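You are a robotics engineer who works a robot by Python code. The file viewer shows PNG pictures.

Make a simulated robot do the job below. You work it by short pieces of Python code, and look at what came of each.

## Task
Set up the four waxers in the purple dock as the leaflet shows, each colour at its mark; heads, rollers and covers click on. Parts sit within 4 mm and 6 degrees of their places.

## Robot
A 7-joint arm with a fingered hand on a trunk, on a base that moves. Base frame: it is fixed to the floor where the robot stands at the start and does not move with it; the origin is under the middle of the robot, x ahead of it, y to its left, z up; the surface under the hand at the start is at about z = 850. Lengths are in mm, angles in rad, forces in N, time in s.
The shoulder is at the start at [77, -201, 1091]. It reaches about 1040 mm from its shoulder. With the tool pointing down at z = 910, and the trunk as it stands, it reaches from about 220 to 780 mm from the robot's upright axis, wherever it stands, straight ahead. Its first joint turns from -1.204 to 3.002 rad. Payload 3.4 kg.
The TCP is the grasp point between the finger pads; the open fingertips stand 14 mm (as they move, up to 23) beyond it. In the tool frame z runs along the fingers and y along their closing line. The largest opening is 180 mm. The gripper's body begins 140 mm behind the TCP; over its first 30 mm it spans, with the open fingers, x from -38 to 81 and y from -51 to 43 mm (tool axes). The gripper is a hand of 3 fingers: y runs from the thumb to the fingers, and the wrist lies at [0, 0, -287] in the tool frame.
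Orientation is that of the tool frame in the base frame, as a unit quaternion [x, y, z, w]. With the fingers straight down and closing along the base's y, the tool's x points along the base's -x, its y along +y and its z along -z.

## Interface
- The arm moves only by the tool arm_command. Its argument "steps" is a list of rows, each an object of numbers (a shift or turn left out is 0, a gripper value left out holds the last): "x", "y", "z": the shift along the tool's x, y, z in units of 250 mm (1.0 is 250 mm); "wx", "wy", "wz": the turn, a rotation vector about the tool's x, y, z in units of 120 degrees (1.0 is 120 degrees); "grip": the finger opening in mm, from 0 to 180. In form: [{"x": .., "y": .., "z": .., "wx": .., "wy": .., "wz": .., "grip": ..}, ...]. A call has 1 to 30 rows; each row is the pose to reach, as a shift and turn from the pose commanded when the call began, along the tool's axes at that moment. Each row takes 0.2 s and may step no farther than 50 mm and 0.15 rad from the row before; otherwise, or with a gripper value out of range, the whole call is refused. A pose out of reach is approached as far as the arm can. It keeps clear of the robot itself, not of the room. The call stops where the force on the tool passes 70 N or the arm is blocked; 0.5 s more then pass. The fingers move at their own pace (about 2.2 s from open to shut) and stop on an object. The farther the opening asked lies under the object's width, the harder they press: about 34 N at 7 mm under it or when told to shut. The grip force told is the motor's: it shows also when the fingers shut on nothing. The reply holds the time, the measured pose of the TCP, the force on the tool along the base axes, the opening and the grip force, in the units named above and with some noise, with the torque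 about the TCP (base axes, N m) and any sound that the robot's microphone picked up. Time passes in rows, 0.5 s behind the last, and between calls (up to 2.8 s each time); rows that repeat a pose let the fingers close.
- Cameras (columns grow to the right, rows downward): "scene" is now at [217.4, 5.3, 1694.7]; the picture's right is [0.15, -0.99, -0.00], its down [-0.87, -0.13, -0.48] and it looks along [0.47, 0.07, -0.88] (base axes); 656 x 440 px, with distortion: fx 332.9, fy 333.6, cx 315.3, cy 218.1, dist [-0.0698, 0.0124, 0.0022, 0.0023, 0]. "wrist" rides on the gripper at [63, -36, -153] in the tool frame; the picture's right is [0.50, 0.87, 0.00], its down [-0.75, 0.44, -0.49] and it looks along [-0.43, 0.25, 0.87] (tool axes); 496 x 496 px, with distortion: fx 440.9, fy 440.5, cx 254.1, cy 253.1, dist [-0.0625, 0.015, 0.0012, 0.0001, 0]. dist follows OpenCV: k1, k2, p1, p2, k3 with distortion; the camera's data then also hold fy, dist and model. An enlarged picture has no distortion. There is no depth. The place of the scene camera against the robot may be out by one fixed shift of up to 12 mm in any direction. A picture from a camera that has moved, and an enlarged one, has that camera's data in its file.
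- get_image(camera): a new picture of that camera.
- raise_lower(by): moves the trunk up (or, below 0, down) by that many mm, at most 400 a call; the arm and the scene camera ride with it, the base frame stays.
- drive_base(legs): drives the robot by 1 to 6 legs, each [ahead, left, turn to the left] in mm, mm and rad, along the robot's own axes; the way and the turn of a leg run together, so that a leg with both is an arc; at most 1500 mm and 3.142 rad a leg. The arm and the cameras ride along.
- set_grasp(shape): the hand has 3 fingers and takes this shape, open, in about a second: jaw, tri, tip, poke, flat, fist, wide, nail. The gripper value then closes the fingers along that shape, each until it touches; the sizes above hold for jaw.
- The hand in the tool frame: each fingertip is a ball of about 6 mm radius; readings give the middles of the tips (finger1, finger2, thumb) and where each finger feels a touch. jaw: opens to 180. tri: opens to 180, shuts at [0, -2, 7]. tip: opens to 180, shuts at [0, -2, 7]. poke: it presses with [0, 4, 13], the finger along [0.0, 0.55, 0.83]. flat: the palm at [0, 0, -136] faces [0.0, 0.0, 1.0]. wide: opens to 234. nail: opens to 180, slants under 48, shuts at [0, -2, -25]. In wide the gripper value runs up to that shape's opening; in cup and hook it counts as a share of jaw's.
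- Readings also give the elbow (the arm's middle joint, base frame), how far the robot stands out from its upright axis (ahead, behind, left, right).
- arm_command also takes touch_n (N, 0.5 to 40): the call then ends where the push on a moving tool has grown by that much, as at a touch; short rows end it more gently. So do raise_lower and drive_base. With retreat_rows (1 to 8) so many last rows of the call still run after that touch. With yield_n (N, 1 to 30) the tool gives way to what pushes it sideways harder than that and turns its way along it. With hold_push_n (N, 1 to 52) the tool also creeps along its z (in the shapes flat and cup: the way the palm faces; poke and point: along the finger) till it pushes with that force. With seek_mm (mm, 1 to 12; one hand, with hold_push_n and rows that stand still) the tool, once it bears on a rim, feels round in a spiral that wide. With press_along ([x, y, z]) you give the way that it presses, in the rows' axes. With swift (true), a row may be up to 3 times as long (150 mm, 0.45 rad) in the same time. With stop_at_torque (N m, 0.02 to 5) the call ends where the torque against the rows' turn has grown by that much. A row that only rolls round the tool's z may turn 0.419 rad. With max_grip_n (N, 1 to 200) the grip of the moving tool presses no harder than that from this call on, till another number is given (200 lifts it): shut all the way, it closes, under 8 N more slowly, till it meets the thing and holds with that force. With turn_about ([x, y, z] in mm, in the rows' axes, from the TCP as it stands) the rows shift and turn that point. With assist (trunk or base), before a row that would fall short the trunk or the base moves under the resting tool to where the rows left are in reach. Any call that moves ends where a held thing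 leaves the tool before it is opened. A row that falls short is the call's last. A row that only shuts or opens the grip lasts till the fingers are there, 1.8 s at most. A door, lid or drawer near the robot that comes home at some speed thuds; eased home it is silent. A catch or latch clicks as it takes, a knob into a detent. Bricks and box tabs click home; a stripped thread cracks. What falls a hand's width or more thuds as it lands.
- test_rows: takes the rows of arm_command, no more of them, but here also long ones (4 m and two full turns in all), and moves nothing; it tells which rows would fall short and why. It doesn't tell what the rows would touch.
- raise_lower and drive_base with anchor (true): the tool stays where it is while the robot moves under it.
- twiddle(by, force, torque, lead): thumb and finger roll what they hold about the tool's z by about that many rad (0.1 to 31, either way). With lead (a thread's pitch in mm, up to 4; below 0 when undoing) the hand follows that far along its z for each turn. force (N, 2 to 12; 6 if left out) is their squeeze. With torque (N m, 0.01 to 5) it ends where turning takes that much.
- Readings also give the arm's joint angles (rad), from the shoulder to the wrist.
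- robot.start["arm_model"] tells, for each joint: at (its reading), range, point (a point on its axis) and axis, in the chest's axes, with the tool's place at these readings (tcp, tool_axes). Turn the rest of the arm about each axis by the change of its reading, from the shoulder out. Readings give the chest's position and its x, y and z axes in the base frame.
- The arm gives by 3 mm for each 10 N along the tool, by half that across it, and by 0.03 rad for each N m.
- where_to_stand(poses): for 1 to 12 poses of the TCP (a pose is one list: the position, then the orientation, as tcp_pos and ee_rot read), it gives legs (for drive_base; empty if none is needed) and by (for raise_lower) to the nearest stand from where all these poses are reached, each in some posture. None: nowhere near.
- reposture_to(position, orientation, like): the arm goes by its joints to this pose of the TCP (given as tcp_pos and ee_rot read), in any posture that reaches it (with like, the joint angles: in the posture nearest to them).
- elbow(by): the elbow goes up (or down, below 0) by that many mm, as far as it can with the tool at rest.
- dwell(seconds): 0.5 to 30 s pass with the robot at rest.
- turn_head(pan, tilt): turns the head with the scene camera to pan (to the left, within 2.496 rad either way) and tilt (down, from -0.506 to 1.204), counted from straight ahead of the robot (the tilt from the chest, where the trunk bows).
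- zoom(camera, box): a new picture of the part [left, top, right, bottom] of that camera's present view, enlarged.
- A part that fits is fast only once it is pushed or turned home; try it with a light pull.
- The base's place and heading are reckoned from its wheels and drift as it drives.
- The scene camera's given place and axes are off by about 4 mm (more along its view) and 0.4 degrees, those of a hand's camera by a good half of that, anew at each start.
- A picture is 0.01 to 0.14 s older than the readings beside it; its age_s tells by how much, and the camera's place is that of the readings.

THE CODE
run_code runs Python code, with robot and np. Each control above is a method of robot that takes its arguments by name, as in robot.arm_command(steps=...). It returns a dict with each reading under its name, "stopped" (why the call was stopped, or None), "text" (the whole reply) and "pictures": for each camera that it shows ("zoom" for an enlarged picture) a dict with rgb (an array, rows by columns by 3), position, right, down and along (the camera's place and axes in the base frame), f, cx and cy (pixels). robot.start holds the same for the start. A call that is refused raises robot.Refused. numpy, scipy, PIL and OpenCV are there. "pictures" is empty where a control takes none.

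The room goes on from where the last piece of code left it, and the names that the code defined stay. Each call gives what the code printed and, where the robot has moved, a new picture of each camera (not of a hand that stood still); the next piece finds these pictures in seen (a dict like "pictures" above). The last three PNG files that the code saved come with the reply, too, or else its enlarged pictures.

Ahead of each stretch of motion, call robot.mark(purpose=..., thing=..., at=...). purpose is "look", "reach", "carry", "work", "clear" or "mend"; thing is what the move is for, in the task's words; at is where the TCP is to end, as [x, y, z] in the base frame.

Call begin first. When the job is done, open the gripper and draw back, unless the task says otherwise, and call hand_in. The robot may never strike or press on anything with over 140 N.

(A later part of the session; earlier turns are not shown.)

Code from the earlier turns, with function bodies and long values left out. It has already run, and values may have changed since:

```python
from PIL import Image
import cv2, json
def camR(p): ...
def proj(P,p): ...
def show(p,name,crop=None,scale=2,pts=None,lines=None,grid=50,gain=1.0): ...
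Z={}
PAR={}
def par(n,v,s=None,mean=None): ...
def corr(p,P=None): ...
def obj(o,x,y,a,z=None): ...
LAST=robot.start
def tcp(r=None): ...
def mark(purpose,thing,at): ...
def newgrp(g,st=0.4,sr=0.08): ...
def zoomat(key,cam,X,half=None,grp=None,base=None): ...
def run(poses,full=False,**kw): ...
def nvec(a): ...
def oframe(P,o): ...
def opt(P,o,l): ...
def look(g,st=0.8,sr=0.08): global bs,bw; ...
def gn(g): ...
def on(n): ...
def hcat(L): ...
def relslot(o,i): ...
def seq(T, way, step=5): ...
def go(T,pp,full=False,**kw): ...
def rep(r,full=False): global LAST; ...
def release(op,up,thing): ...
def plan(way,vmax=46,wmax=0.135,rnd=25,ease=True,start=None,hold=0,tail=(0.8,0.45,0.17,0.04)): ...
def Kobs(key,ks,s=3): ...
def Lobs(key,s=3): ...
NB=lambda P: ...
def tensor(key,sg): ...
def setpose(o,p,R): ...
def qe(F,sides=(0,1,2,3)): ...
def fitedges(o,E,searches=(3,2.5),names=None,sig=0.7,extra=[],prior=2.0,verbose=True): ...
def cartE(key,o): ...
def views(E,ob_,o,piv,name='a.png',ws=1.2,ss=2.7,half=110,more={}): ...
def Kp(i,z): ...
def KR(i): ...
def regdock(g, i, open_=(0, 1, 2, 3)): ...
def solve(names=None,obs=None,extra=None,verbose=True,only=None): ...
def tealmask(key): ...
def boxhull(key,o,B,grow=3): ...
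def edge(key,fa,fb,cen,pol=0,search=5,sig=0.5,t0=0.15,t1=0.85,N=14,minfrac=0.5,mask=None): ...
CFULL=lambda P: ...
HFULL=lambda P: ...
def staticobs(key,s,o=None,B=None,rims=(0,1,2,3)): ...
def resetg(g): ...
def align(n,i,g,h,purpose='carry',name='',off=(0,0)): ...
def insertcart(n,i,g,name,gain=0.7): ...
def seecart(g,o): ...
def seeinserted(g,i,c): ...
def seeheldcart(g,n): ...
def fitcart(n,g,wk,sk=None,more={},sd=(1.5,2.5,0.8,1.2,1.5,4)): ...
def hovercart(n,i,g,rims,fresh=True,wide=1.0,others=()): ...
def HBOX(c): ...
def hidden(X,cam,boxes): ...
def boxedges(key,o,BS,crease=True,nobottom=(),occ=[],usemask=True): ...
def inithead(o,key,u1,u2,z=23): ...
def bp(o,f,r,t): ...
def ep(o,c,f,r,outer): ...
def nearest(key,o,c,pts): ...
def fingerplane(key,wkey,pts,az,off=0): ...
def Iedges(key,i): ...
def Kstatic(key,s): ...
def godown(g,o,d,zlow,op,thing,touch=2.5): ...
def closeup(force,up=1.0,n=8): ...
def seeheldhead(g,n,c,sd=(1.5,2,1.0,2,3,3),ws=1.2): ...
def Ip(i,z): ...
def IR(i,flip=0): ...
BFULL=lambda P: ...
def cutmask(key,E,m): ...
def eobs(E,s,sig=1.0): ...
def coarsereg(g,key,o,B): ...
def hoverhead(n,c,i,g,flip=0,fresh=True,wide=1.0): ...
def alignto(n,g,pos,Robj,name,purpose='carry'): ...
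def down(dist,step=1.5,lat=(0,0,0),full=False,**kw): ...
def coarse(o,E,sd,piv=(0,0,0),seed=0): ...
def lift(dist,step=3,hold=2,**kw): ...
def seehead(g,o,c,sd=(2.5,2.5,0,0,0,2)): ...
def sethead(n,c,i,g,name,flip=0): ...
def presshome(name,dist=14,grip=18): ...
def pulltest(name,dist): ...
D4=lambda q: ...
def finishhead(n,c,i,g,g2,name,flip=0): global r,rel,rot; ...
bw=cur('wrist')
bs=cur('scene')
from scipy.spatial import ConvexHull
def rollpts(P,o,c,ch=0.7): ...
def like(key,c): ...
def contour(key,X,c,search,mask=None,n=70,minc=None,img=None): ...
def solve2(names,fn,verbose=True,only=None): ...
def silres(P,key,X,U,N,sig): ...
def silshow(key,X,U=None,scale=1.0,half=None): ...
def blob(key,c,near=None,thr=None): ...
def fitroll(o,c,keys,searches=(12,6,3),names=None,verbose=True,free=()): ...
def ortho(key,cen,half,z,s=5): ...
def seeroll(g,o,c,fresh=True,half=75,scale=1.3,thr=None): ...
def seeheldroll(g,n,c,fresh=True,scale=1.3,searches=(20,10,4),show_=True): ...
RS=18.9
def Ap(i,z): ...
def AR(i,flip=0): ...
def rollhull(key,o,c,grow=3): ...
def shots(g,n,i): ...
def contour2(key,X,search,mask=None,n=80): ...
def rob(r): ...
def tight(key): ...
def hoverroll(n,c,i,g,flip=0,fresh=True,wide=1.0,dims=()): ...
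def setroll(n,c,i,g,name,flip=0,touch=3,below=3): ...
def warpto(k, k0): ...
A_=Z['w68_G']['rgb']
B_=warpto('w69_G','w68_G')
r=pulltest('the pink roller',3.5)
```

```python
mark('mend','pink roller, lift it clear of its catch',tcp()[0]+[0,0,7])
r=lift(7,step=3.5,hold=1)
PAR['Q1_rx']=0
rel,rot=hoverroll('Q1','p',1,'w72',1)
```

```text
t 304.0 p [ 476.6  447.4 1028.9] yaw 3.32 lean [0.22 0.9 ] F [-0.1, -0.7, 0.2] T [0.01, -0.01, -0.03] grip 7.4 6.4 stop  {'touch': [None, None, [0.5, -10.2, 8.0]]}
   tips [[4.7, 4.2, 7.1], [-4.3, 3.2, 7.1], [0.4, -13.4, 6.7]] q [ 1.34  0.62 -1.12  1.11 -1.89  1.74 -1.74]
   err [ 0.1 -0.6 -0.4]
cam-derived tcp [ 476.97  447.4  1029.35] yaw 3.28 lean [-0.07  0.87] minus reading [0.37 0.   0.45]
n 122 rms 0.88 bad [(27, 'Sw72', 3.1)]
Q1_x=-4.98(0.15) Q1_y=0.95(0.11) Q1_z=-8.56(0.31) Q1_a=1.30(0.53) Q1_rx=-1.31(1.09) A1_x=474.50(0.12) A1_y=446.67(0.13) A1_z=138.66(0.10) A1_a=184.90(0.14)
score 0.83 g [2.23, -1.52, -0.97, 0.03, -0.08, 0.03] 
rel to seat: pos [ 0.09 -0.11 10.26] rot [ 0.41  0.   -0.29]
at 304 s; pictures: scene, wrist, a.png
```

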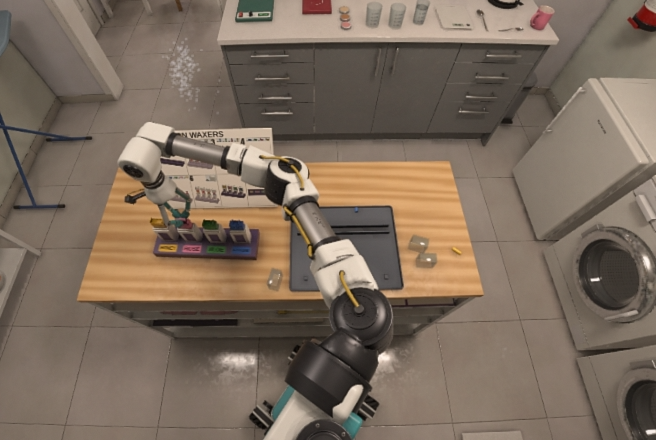

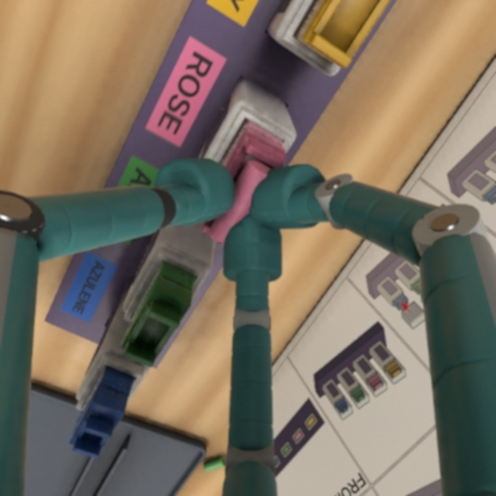

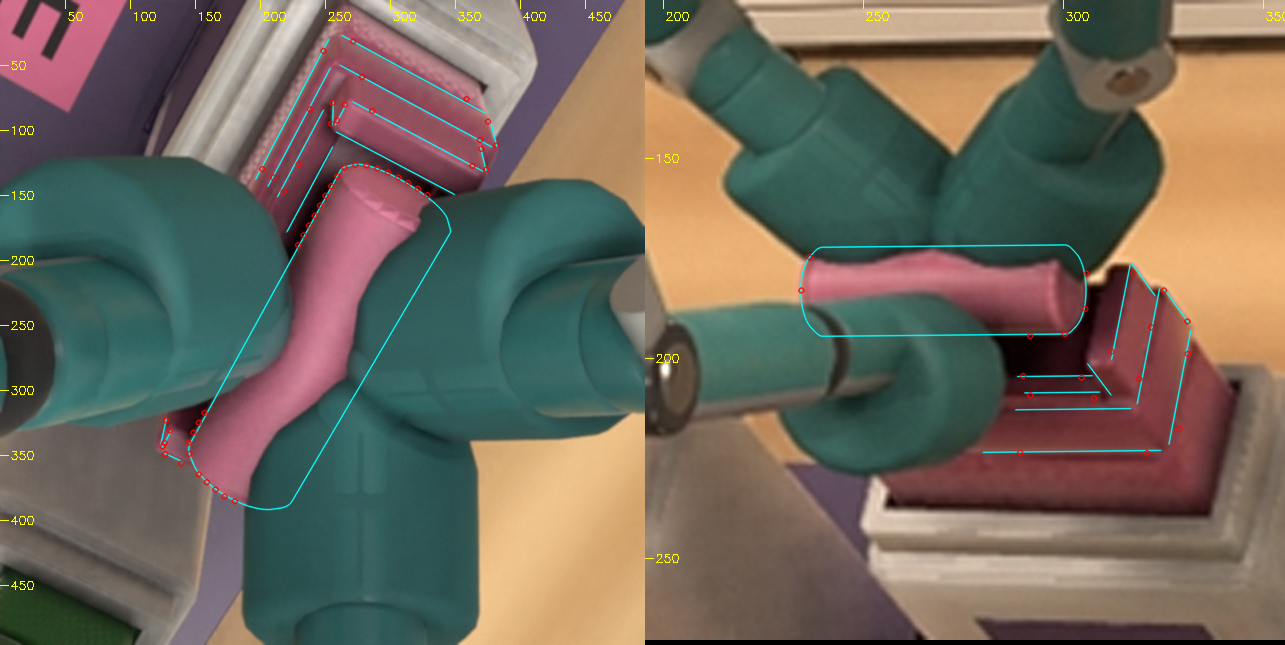

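```python
mark('mend','click the pink roller between the ears',tcp()[0]-[0,0,10])
T=tcp(); r=go(T,seq(T,[(T[0]-[0,0,7],None,2.4),(T[0]-[0,0,17],None,1.4)]),touch_n=17)
print(r.get('heard')); look('w73')
z=zoomat('tmp','scene',Ap(1,20),None,None,bs); show(z,'a.png',crop=(230,130,430,300),scale=4,gain=1.3)
```

```text
t 306.4 p [ 477.   447.7 1019.3] yaw 3.24 lean [0.21 1.06] F [0.6, -0.7, 12.6] T [-0.02, -0.03, 0.01] grip 7.8 6.7 stop  {'touch': [None, [-4.3, 2.4, 12.0], [0.0, -9.2, 8.0]], 'heard': 'snap'}
   tips [[4.7, 4.2, 7.1], [-4.3, 3.2, 7.1], [0.4, -13.4, 6.7]] q [ 1.33  0.62 -1.13  1.11 -1.89  1.72 -1.74]
   err [0.4 0.3 7.4]
snap
cam-derived tcp [ 476.31  447.87 1019.59] yaw 3.38 lean [0.17 1.09] minus reading [-0.69  0.17  0.29]
at 306 s; pictures: scene, wrist, a.png
```

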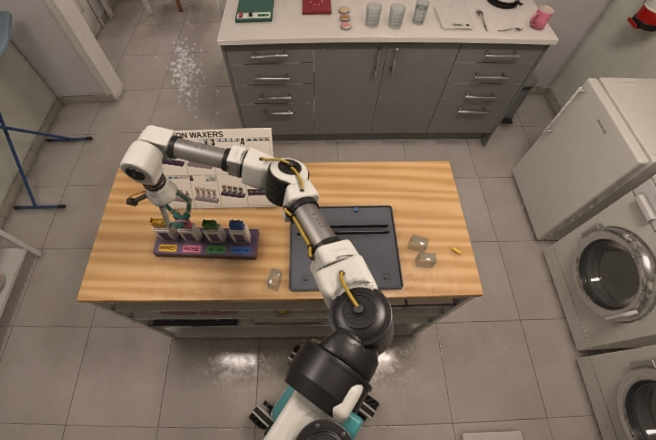

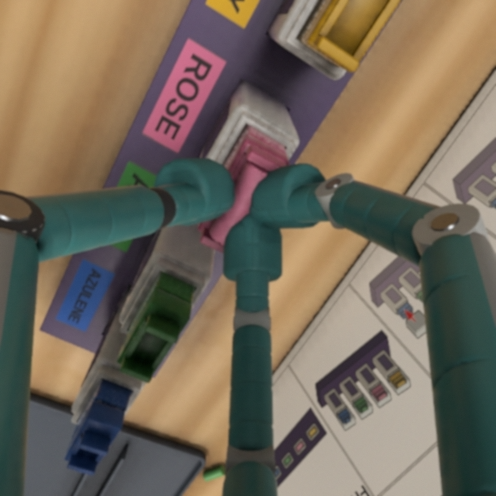

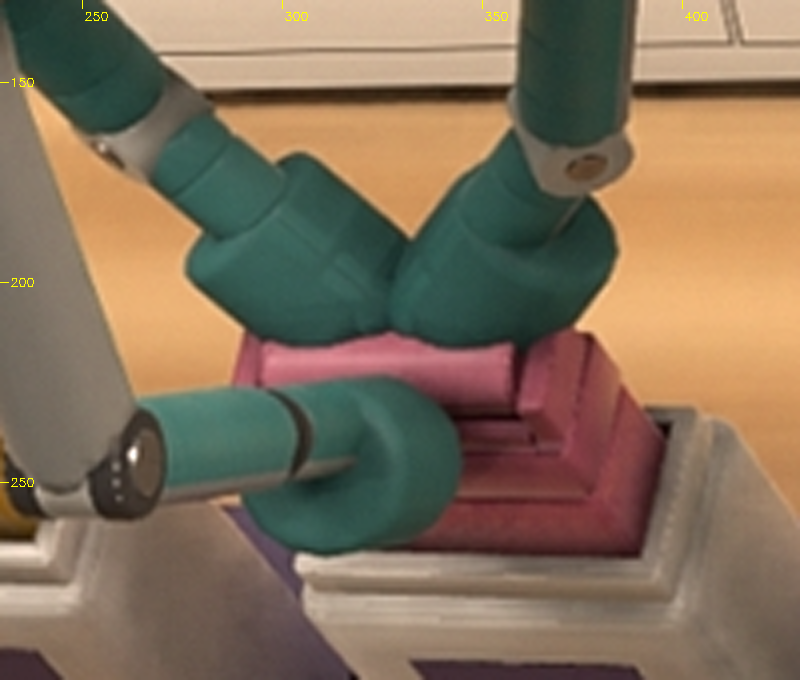

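```python
mark('work','light pull on the pink roller',tcp()[0]+[0,0,4])
r=lift(12,step=3,hold=2)
print(r.get('heard')); look('w74')
z2=zoomat('tmp2','scene',Ap(1,20),None,None,bs)
Image.fromarray(hcat([show(x,None,crop=(280,160,430,310),scale=4,gain=1.3) for x in (z,z2)])).save('a.png')
```

```text
t 308.0 p [ 477.1  447.2 1024.6] yaw 3.24 lean [0.22 0.74] F [-0.1, -0.2, -0.5] T [0.04, -0.01, -0.04] grip 7.2 7.3 stop  {'mean force': [0.1, 0.17, 0.23], 'touch': [None, None, [0.2, -10.1, 8.1]], 'heard': 'pop'}
   tips [[4.7, 4.2, 7.1], [-4.0, 4.2, 6.9], [0.4, -13.4, 6.7]] q [ 1.34  0.63 -1.13  1.11 -1.89  1.73 -1.74]
   err [ 0.1 -0.5 -6.7]
pop
cam-derived tcp [ 476.87  448.46 1024.64] yaw 3.32 lean [0.1  0.99] minus reading [-0.23  1.26  0.04]
at 308 s; pictures: scene, wrist, a.png
```

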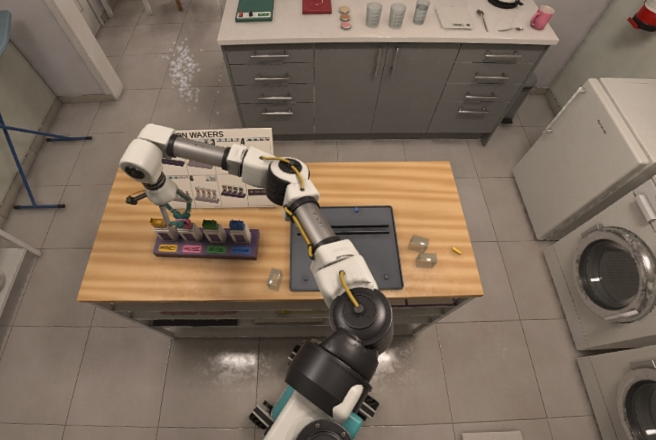

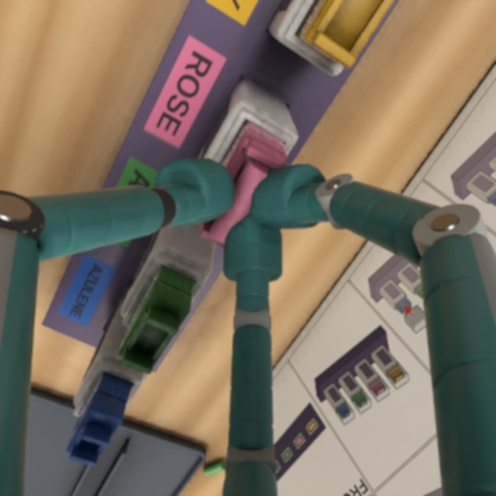

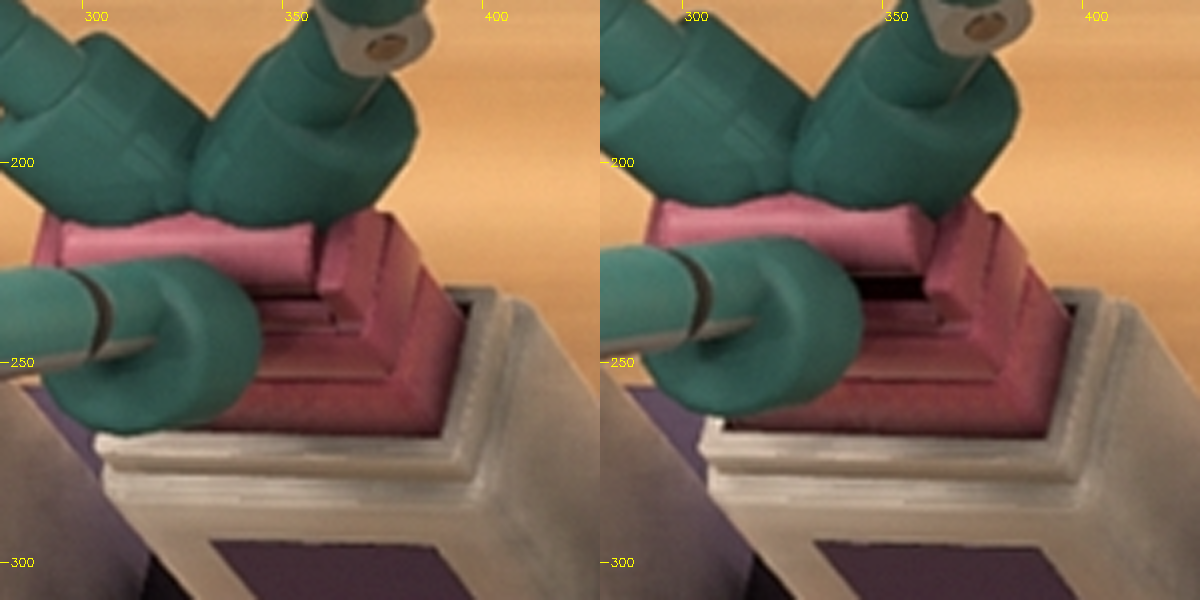

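```python
mark('mend','pink roller, lift it clear and press it home again',tcp()[0]-[0,0,5])
T=tcp(); r=go(T,seq(T,[(T[0]+[0,0,6],None,3)])+[(T[0]+[0,0,6],T[1],None)])
rel,rot=hoverroll('Q1','p',1,'w75',1)
```

```text
t 309.1 p [ 477.4  448.  1029.9] yaw 3.24 lean [0.22 0.74] F [0.2, 0.2, -0.1] T [0.01, 0.02, -0.01] grip 7.2 6.8 stop  {'touch': [None, None, [0.4, -9.7, 7.6]]}
   tips [[4.7, 4.2, 7.1], [-4.0, 4.2, 6.9], [0.4, -13.4, 6.7]] q [ 1.35  0.63 -1.13  1.11 -1.89  1.74 -1.73]
   err [ 0.3  0.8 -0.7]
cam-derived tcp [ 475.49  446.12 1030.35] yaw 3.33 lean [-0.08  0.86] minus reading [-1.91 -1.88  0.45]
n 126 rms 0.89 bad [(31, 'Sw75', 3.2)]
Q1_x=-4.95(0.13) Q1_y=1.04(0.11) Q1_z=-8.37(0.31) Q1_a=1.19(0.52) Q1_rx=-1.08(1.14) A1_x=474.29(0.12) A1_y=446.62(0.13) A1_z=138.60(0.09) A1_a=184.95(0.14)
score 0.82 g [3.76, -0.53, -1.76, 0.02, -0.07, -0.01] 
rel to seat: pos [-0.14  0.11 10.73] rot [ 0.2   0.   -0.44]
at 309 s; pictures: scene, wrist, a.png
```

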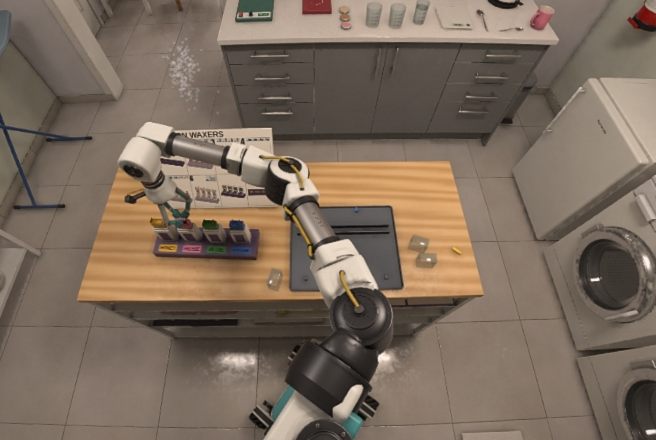

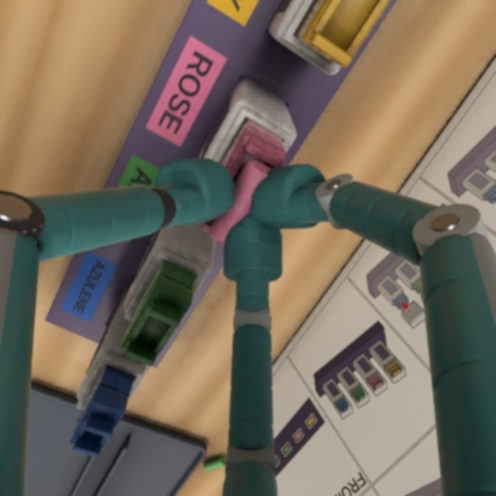

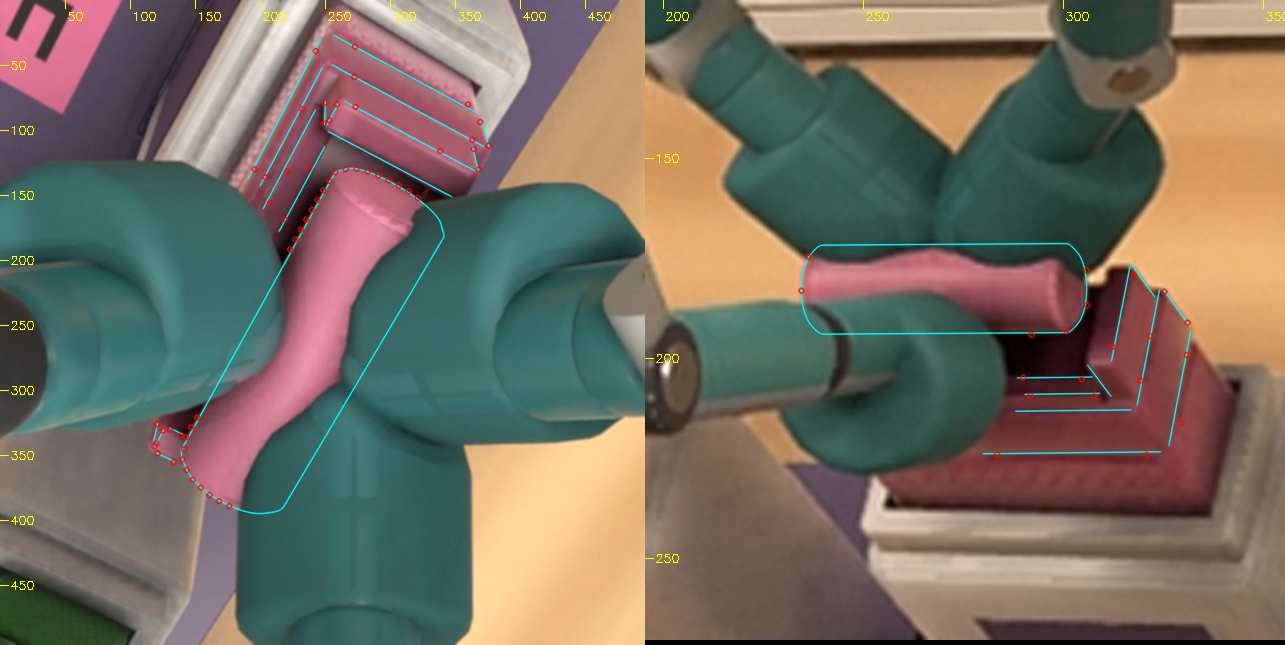

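```python
mark('mend','click the pink roller between the ears',tcp()[0]-[0,0,10])
T=tcp(); r=go(T,seq(T,[(T[0]-[0,0,7.5],None,2.5),(T[0]-[0,0,17],None,1.0)]),touch_n=7)
print(r.get('heard'),r['stopped']); look('w76')
z=zoomat('S76','scene',Ap(1,20),None,None,bs); zoomat('w76_G','wrist',Ap(1,19),60,'w76',bw)
Image.fromarray(hcat([show(z,None,crop=(280,160,430,310),scale=4,gain=1.3),show(Z['w76_G'],None,scale=1.3,gain=1.3)])).save('a.png')
```

```text
t 312.0 p [ 478.3  448.4 1018.2] yaw 3.24 lean [0.22 0.74] F [1.0, -0.6, 1.9] T [-0.01, 0.01, 0.02] grip 7.3 7.1 stop stopped in row 12: the force on the tool changed by as much as was asked; the commanded pose now lies on the r {'touch': [None, [-3.0, 2.0, 11.1], [0.1, -10.3, 8.0]], 'heard': 'snap'}
   tips [[4.7, 4.2, 7.1], [-4.2, 2.0, 7.1], [0.4, -13.4, 6.7]] q [ 1.33  0.62 -1.13  1.1  -1.89  1.72 -1.74]
   err [0.9 0.4 5.3]
snap stopped in row 12: the force on the tool changed by as much as was asked; the commanded pose now lies on the row's line, as far along as the tool got
cam-derived tcp [ 475.97  448.47 1019.93] yaw 3.37 lean [0.05 0.87] minus reading [-2.33  0.07  1.73]
at 312 s; pictures: scene, wrist, a.png
```

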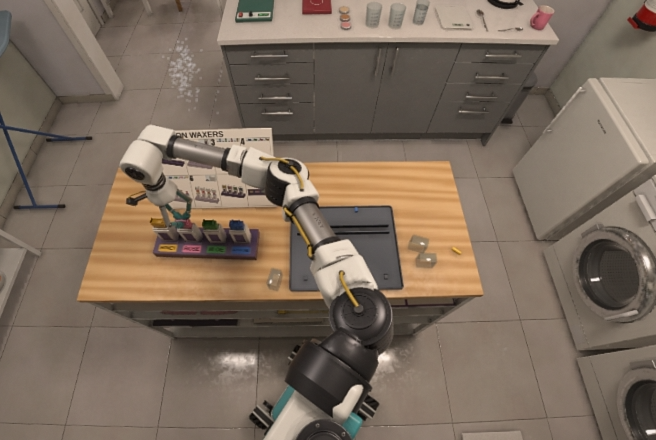

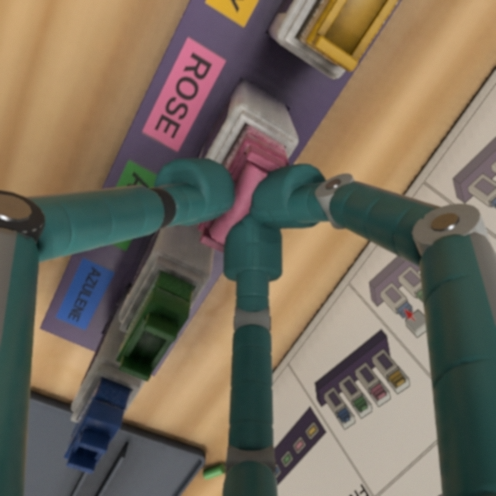

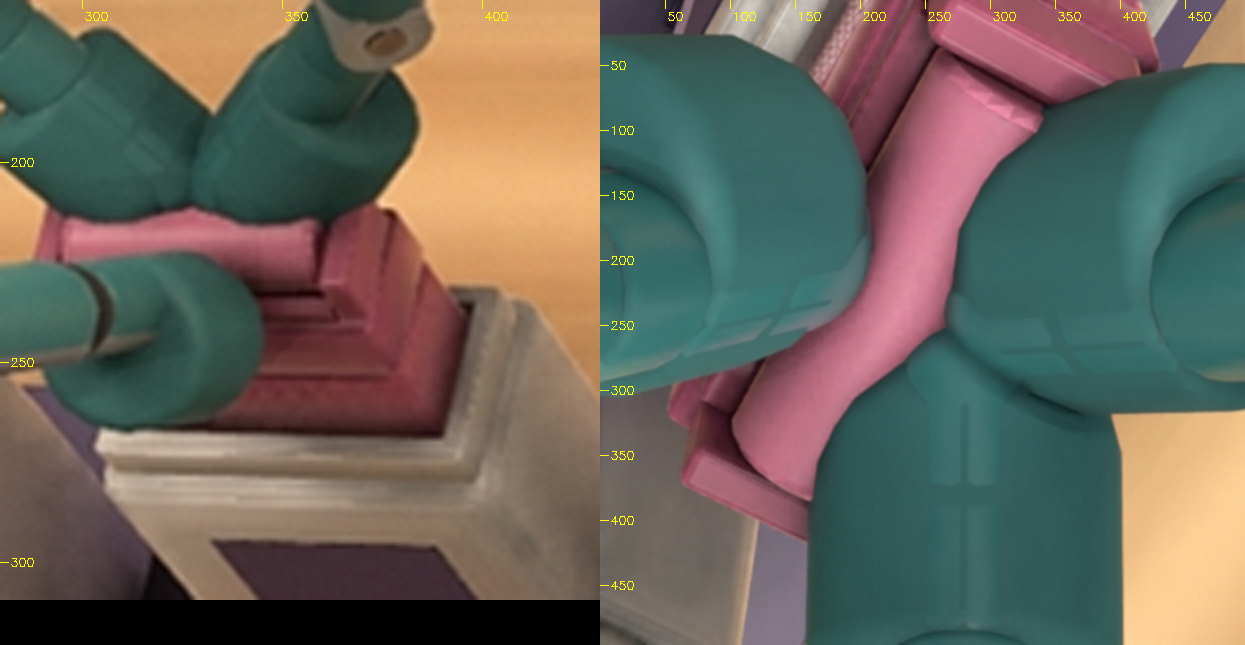

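```python
mark('work','light pull on the pink roller',tcp()[0]+[0,0,3]); ims=[]
for j in range(5):
    r=robot.arm_command(steps=[{'z':-s/250} for s in (0.3,0.6,0.9,0.9,0.9,0.9)]); LAST=r
    print(j,r['time_s'],r['tcp_pos'],r.get('mean force'),r.get('touch'),r.get('heard'))
    z=zoomat('S77_%d'%j,'scene',Ap(1,20),None,None,bs); ims.append(show(z,None,crop=(320,170,410,290),scale=3.5,gain=1.3))
    if r.get('heard') or (j>=3 and r['mean force'][2]<-0.7): break
Image.fromarray(hcat(ims)).save('a.png')
```

```text
0 313.3 [477.8, 448.2, 1018.4] [-0.18, 0.29, 0.29] [None, [-3.2, 2.1, 11.5], [-0.2, -10.3, 7.5]] None
1 314.6 [475.6, 446.8, 1020.7] [-0.22, -0.15, -0.12] [None, None, [0.3, -9.6, 9.1]] pop
at 315 s; pictures: scene, wrist, a.png
```

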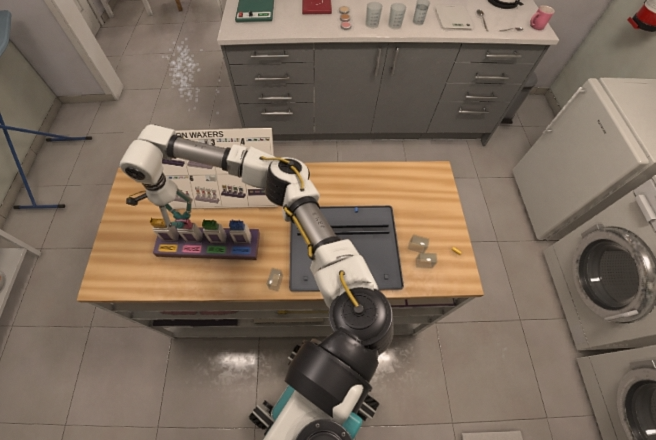

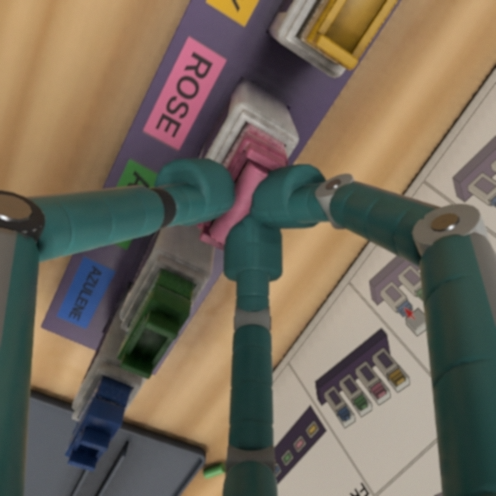

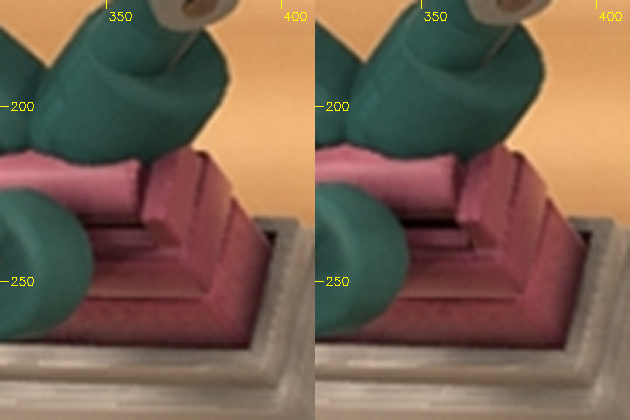

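```python
mark('mend','pink roller, lift it clear and press it home again',tcp()[0]-[0,0,1])
T=tcp(); r=go(T,seq(T,[(T[0]+[0,0,7],None,3.5)]))
T=tcp(); r=go(T,seq(T,[(T[0]-[0,0,5.5],None,2.8),(T[0]-[0,0,15],None,1.2)]),touch_n=9)
print(r.get('heard'))
if r.get('heard')=='snap':
    r=release(24,2,'the pink roller')
look('w78')
z=zoomat('S78','scene',Ap(1,20),None,None,bs); zoomat('w78_G','wrist',Ap(1,19),60,'w78',bw)
Image.fromarray(hcat([show(z,None,crop=(280,160,430,310),scale=4,gain=1.3),show(Z['w78_G'],None,scale=1.3,gain=1.3)])).save('a.png')
```

```text
t 315.5 p [ 476.1  447.2 1028.4] yaw 3.24 lean [0.22 0.9 ] F [0.4, -0.1, 0.9] T [-0.01, -0.01, 0.03] grip 7.1 7.0 stop  {'touch': [None, None, [-0.1, -9.6, 7.9]]}
   tips [[4.7, 4.2, 7.1], [-3.5, 4.6, 7.1], [0.4, -13.4, 6.7]] q [ 1.34  0.63 -1.13  1.11 -1.89  1.74 -1.73]
   err [0.5 0.4 0.7]
t 318.1 p [ 476.6  447.4 1020.7] yaw 3.24 lean [0.22 0.74] F [0.4, -1.3, 1.8] T [-0.01, 0.02, 0.01] grip 7.2 6.8 stop stopped in row 10: the force on the tool changed by as much as was asked; the commanded pose now lies on the r {'touch': [None, [-4.3, 2.8, 12.3], [-0.2, -10.2, 7.9]], 'heard': 'snap'}
   tips [[4.7, 4.2, 7.1], [-3.5, 4.6, 7.1], [0.4, -13.4, 6.7]] q [ 1.33  0.62 -1.13  1.1  -1.89  1.72 -1.74]
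   err [0.5 0.2 7.3]
snap
t 319.5 p [ 475.8  447.7 1018.9] yaw 3.24 lean [0.22 0.74] F [-0.8, -0.7, -0.3] T [0.01, 0.04, 0.0] grip 24.3 0.0 stop  {'mean force': [0.05, -0.2, 0.9]}
   tips [[15.7, 10.3, 6.5], [-17.2, 9.7, 8.8], [-0.3, -17.4, 6.8]] q [ 1.33  0.63 -1.13  1.11 -1.89  1.72 -1.73]
cam-derived tcp [ 476.02  448.25 1019.23] yaw 3.31 lean [-0.02  0.92] minus reading [0.22 0.55 0.33]
at 320 s; pictures: scene, wrist, a.png
```

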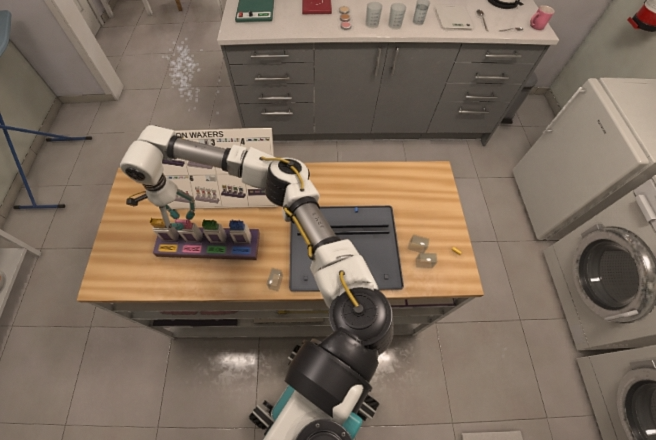

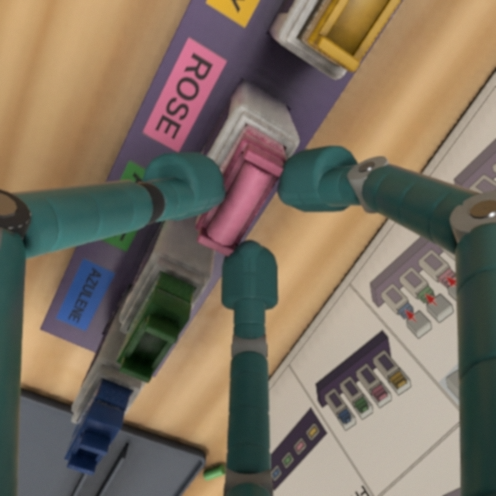

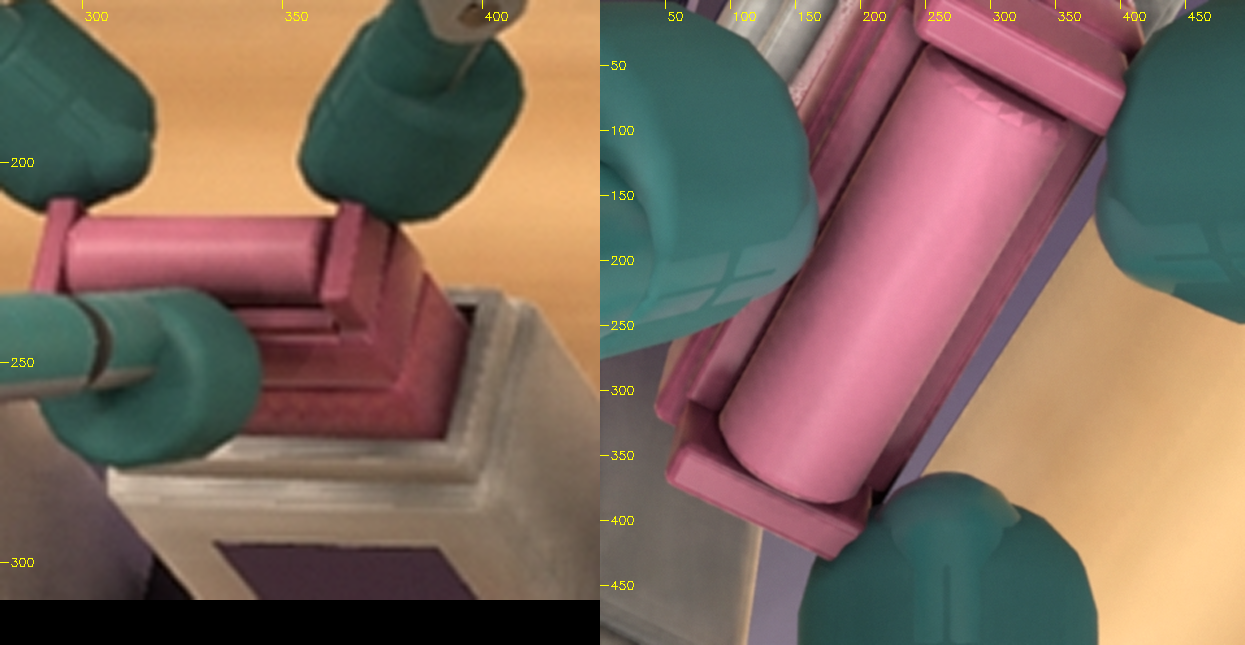

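```python
def seated(c,i,g,wk,sk,show_=True):
    A='A%d'%i; o='T%d'%i; p=Ap(i,RS); obj(o,p[0],p[1],PAR[A+'_a'],p[2]-PAR['zt']); par(o+'_rx',0,2); par(o+'_ry',0,2)
    keys=[k for k in (wk,sk) if k]
    mk=lambda ks:{k:cutmask(k,boxedges(k,A,HBOX(c),usemask='all'),rollhull(k,o,c,2)) for k in ks}
    G=[]
    for k in keys:
        gg='q'+k; newgrp(gg,3,0.01); Z[k]['grp']=gg; G+=gn(gg)[0:6]; x0={n:PAR[n] for n in on(A)}
        coarse(A,mk([k]),[1.5,1.5,0,0,0,0],(0,0,15))
        for a in 'xy': PAR['g%s_t%s'%(gg,a)]=x0[A+'_'+a]-PAR[A+'_'+a]
        PAR.update(x0)
    for s in (5,4,3):
        E=mk(keys); ob_=eobs(E,min(s,4)); C={k:contour2(k,rollpts(PAR,o,c),s*(1 if k==wk else 0.6),tealmask(k) if k==wk else tight(k),n=80 if k==wk else 40) for k in keys}
        for k in C:
            # leave out the ends, which the ears hide
            ax=np.diff(proj([opt(PAR,o,[0,-5,0]),opt(PAR,o,[0,5,0])],corr(Z[k])),axis=0)[0]; ax/=np.linalg.norm(ax); m=np.abs(C[k][1]@ax)<0.2; C[k]=(C[k][0][m],C[k][1][m])
        ex=lambda P:np.r_[rob(np.concatenate([silres(P,k,rollpts(P,o,c),*C[k],1.5 if k==wk else 0.9) for k in C])),(AR(i).T@(oframe(P,o)[0]-Ap(i,RS)))[1]/0.3]
        solve(on(o)+[A+'_a']+G,ob_,extra=ex,verbose=s==3,only=(o,))
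    print('roller rel to seat',AR(i).T@(oframe(PAR,o)[0]-Ap(i,RS))); L=[]
    for k in keys:
        cc=corr(Z[k]); uv=proj(rollpts(PAR,o,c),cc); h=uv[ConvexHull(uv).vertices]; ls=list(zip(h,np.roll(h,-1,0)))+[tuple(proj([a(PAR),b(PAR)],cc)) for a,b in E[k]]
        u,v=proj(Ap(i,20),cc)[0]; pts=[q[1] for q in ob_ if q[0]==k]+list(C[k][0])
        L.append(show(Z[k],None,scale=1.3 if k==wk else 4,crop=None if k==wk else (u-80,v-80,u+80,v+80),lines=ls,pts=pts,gain=1.3))
    Image.fromarray(hcat(L)).save('a.png')
seated('p',1,'w78','w78_G','S78')
```

```text
n 46 rms 1.45 bad [(32, 'w78_G', 3.0), (39, 'S78', 3.3)]
T1_x=474.27(0.13) T1_y=446.62(0.30) T1_z=156.60(0.66) T1_a=185.25(0.26) T1_rx=4.17(1.22) T1_ry=0.46(1.99)
roller rel to seat [ 0.02 -0.   -0.9 ]
at 320 s; pictures: a.png
```

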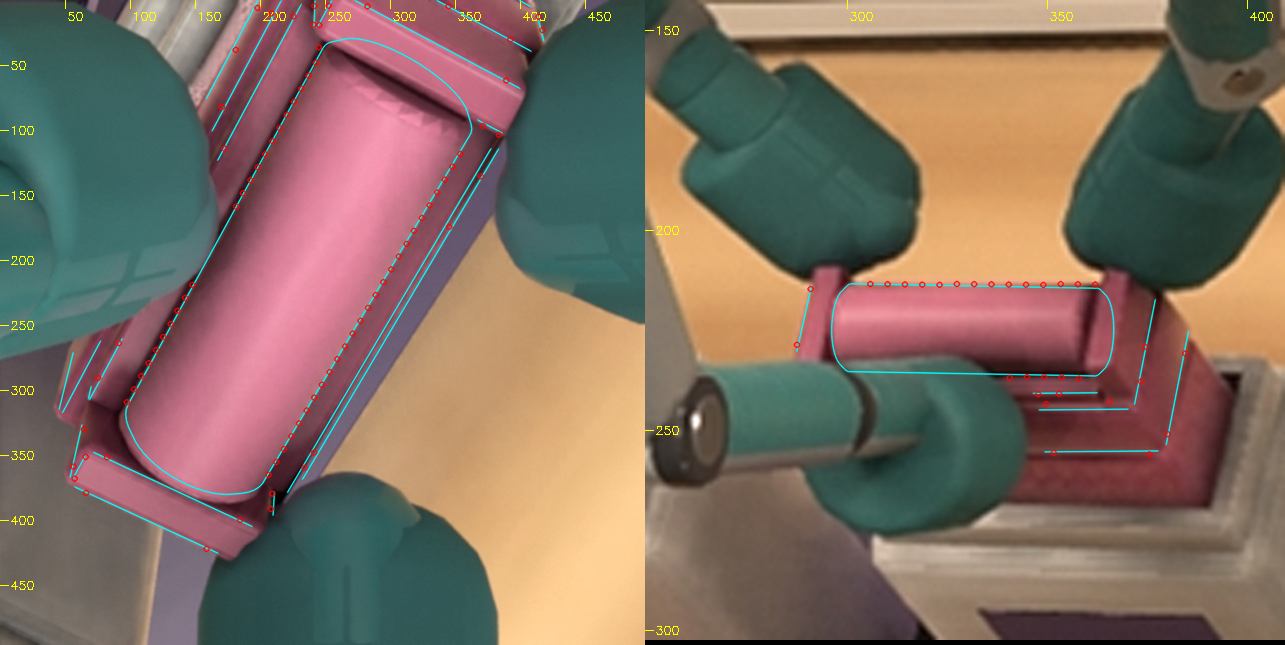

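```python
T=tcp(); mark('work','light pull on the pink roller',T[0]+[0,0,5])
q=T[0]+[0,0,2.3]+np.array([0,0.7,0])+0.3*nvec(3)
r=go(T,[(q,T[1],24)]+[(q,T[1],0)]*7,max_grip_n=4)
look('w79'); ims=[show(zoomat('S79','scene',Ap(1,20),None,None,bs),None,crop=(280,160,430,290),scale=3,gain=1.3)]
Image.fromarray(hcat(ims+[show(zoomat('w79_G','wrist',Ap(1,19),60,'w79',bw),None,scale=1.0,gain=1.3)])).save('a.png')
```

```text
t 321.6 p [ 475.1  448.6 1020.6] yaw 3.24 lean [0.22 0.9 ] F [0.2, 0.1, 0.3] T [-0.02, -0.04, 0.0] grip 9.6 4.0 stop  {'mean force': [0.1, -0.14, 0.66], 'touch': [[3.0, 1.1, 7.7], None, [-0.2, -11.6, 9.6]]}
   tips [[3.5, 3.3, 6.8], [-4.9, 4.3, 7.2], [-0.8, -15.5, 6.9]] q [ 1.34  0.62 -1.13  1.11 -1.89  1.72 -1.73]
   err [-1.    0.18 -0.6 ]
cam-derived tcp [ 476.69  447.94 1020.84] yaw 3.28 lean [0.09 0.88] minus reading [ 1.59 -0.66  0.24]
at 322 s; pictures: scene, wrist, a.png
```

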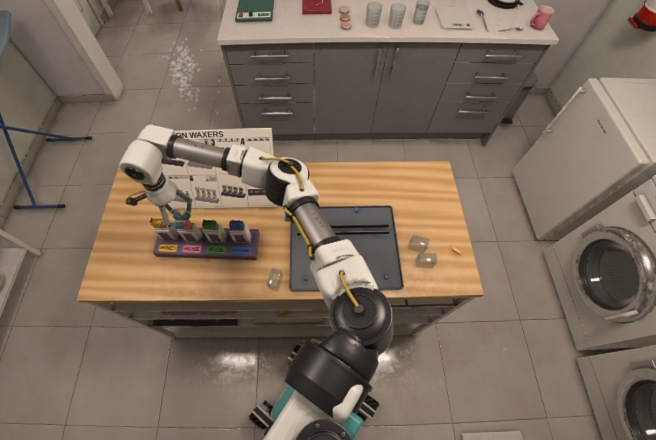

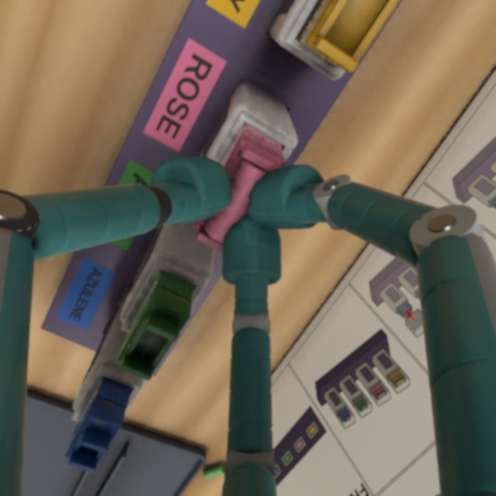

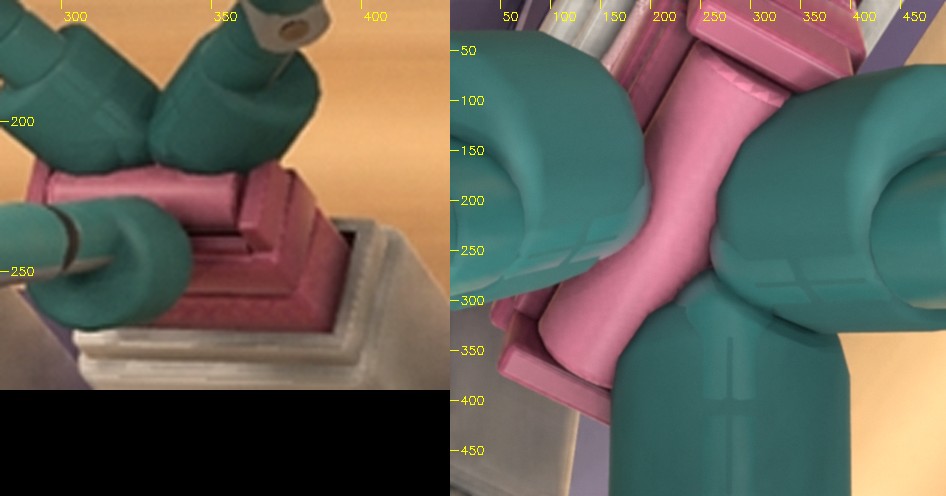

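```python
r=robot.arm_command(steps=[{'z':-s/250} for s in (0.5,1.1,1.7,2.3,2.8,2.8,2.8,2.8)]); rep(r)
look('w80'); ims.append(show(zoomat('S80','scene',Ap(1,20),None,None,bs),None,crop=(280,160,430,290),scale=3,gain=1.3))
Image.fromarray(hcat(ims+[show(zoomat('w80_G','wrist',Ap(1,19),60,'w80',bw),None,scale=1.0,gain=1.3)])).save('a.png')
```

```text
t 323.3 p [ 476.8  449.  1022.1] yaw 3.24 lean [0.22 0.74] F [-0.3, -0.1, -1.8] T [0.02, 0.01, 0.01] grip 8.5 4.1 stop  {'mean force': [0.0, -0.19, -1.37], 'touch': [None, None, [0.0, -10.7, 10.2]]}
   tips [[3.5, 3.3, 6.8], [-4.9, 4.3, 7.2], [0.0, -14.4, 6.9]] q [ 1.34  0.62 -1.13  1.11 -1.89  1.73 -1.73]
cam-derived tcp [ 476.26  449.25 1021.06] yaw 3.34 lean [0.06 0.95] minus reading [-0.54  0.25 -1.04]
at 323 s; pictures: scene, wrist, a.png
```

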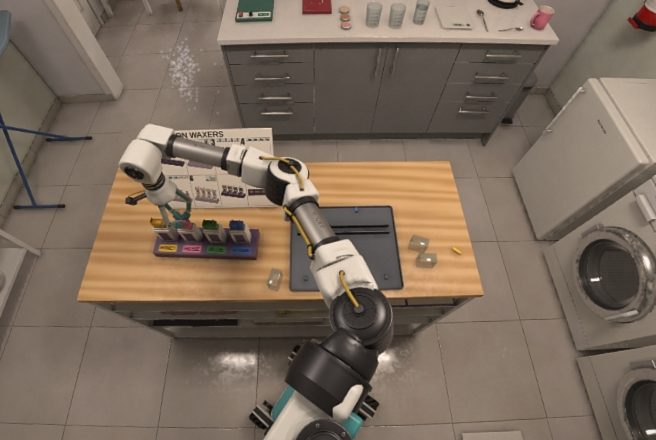

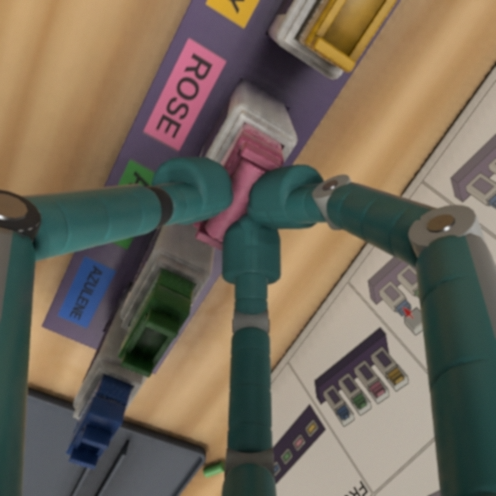

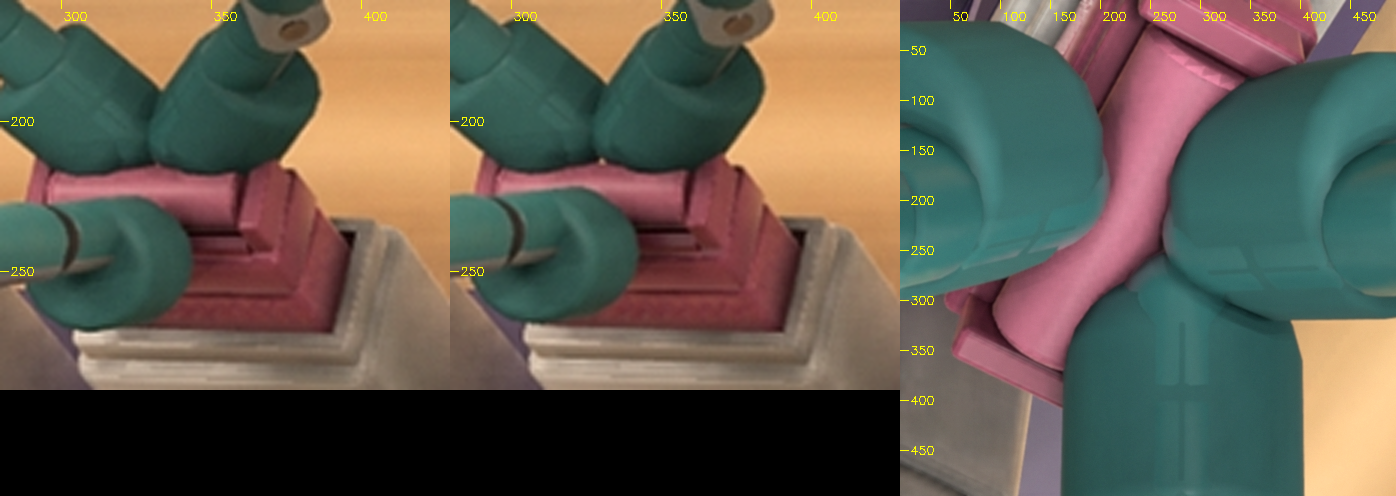

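```python
r=release(22,40,'the pink roller')
p0,R0=tcp(); PAR['Ry_a']=326.5
q=np.array([PAR['Ry_x'],PAR['Ry_y'],0])+4*nvec(326.5)
mark('reach','yellow roller',[q[0],q[1],868])
pp=plan([(p0+[0,0,40],None,26),((495,200,1070),355,34),((505,-330,1010),332,34),((q[0],q[1],945),326.5,34),((q[0],q[1],903),326.5,34)],rnd=40)
print(len(pp)); r=run(pp)
seeroll('w81','Ry','y')
L=[]; newgrp('S81',1.5,0.1)
for k,X in [('S81_K01',(Kp(0,120)+Kp(1,120))/2),('S81_K23',(Kp(2,120)+Kp(3,120))/2)]:
    L.append(show(zoomat(k,'scene',X,None,'S81',bs),None,scale=1.0))
Image.fromarray(hcat(L)).save('b.png')
```

```text
t 324.3 p [ 476.6  449.1 1022.6] yaw 3.24 lean [0.22 0.9 ] F [-0.3, -0.3, 0.6] T [0.0, 0.0, 0.01] grip 22.5 0.0 stop  {'mean force': [0.53, -0.03, -0.53]}
   tips [[15.2, 9.0, 6.2], [-14.4, 9.6, 6.5], [-0.5, -17.4, 7.1]] q [ 1.34  0.62 -1.13  1.11 -1.89  1.73 -1.73]
26
t 330.0 p [ 512.5 -481.5  908.1] yaw 326.97 lean [-0.41  0.04] F [-0.2, -1.2, 0.4] T [-0.02, -0.01, -0.01] grip 34.9 0.0 stop  
   tips [[19.9, 11.4, 7.3], [-19.9, 11.7, 6.5], [-0.2, -24.2, 7.6]] q [ 1.34  2.52 -2.04  1.46 -1.27  1.   -2.71]
   err [ 3.57 -2.5   5.1 ] [0.04 0.41 0.47]
cam-derived tcp [ 511.61 -481.77  908.35] yaw 326.91 lean [-0.38  0.14] minus reading [-0.89 -0.27  0.25]
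n 63 rms 1.07 Ry_x=503.55(0.05) Ry_y=-476.37(0.20) Ry_z=3.61(0.64) Ry_a=326.51(0.16)
at 330 s; pictures: scene, wrist, a.png, b.png
```

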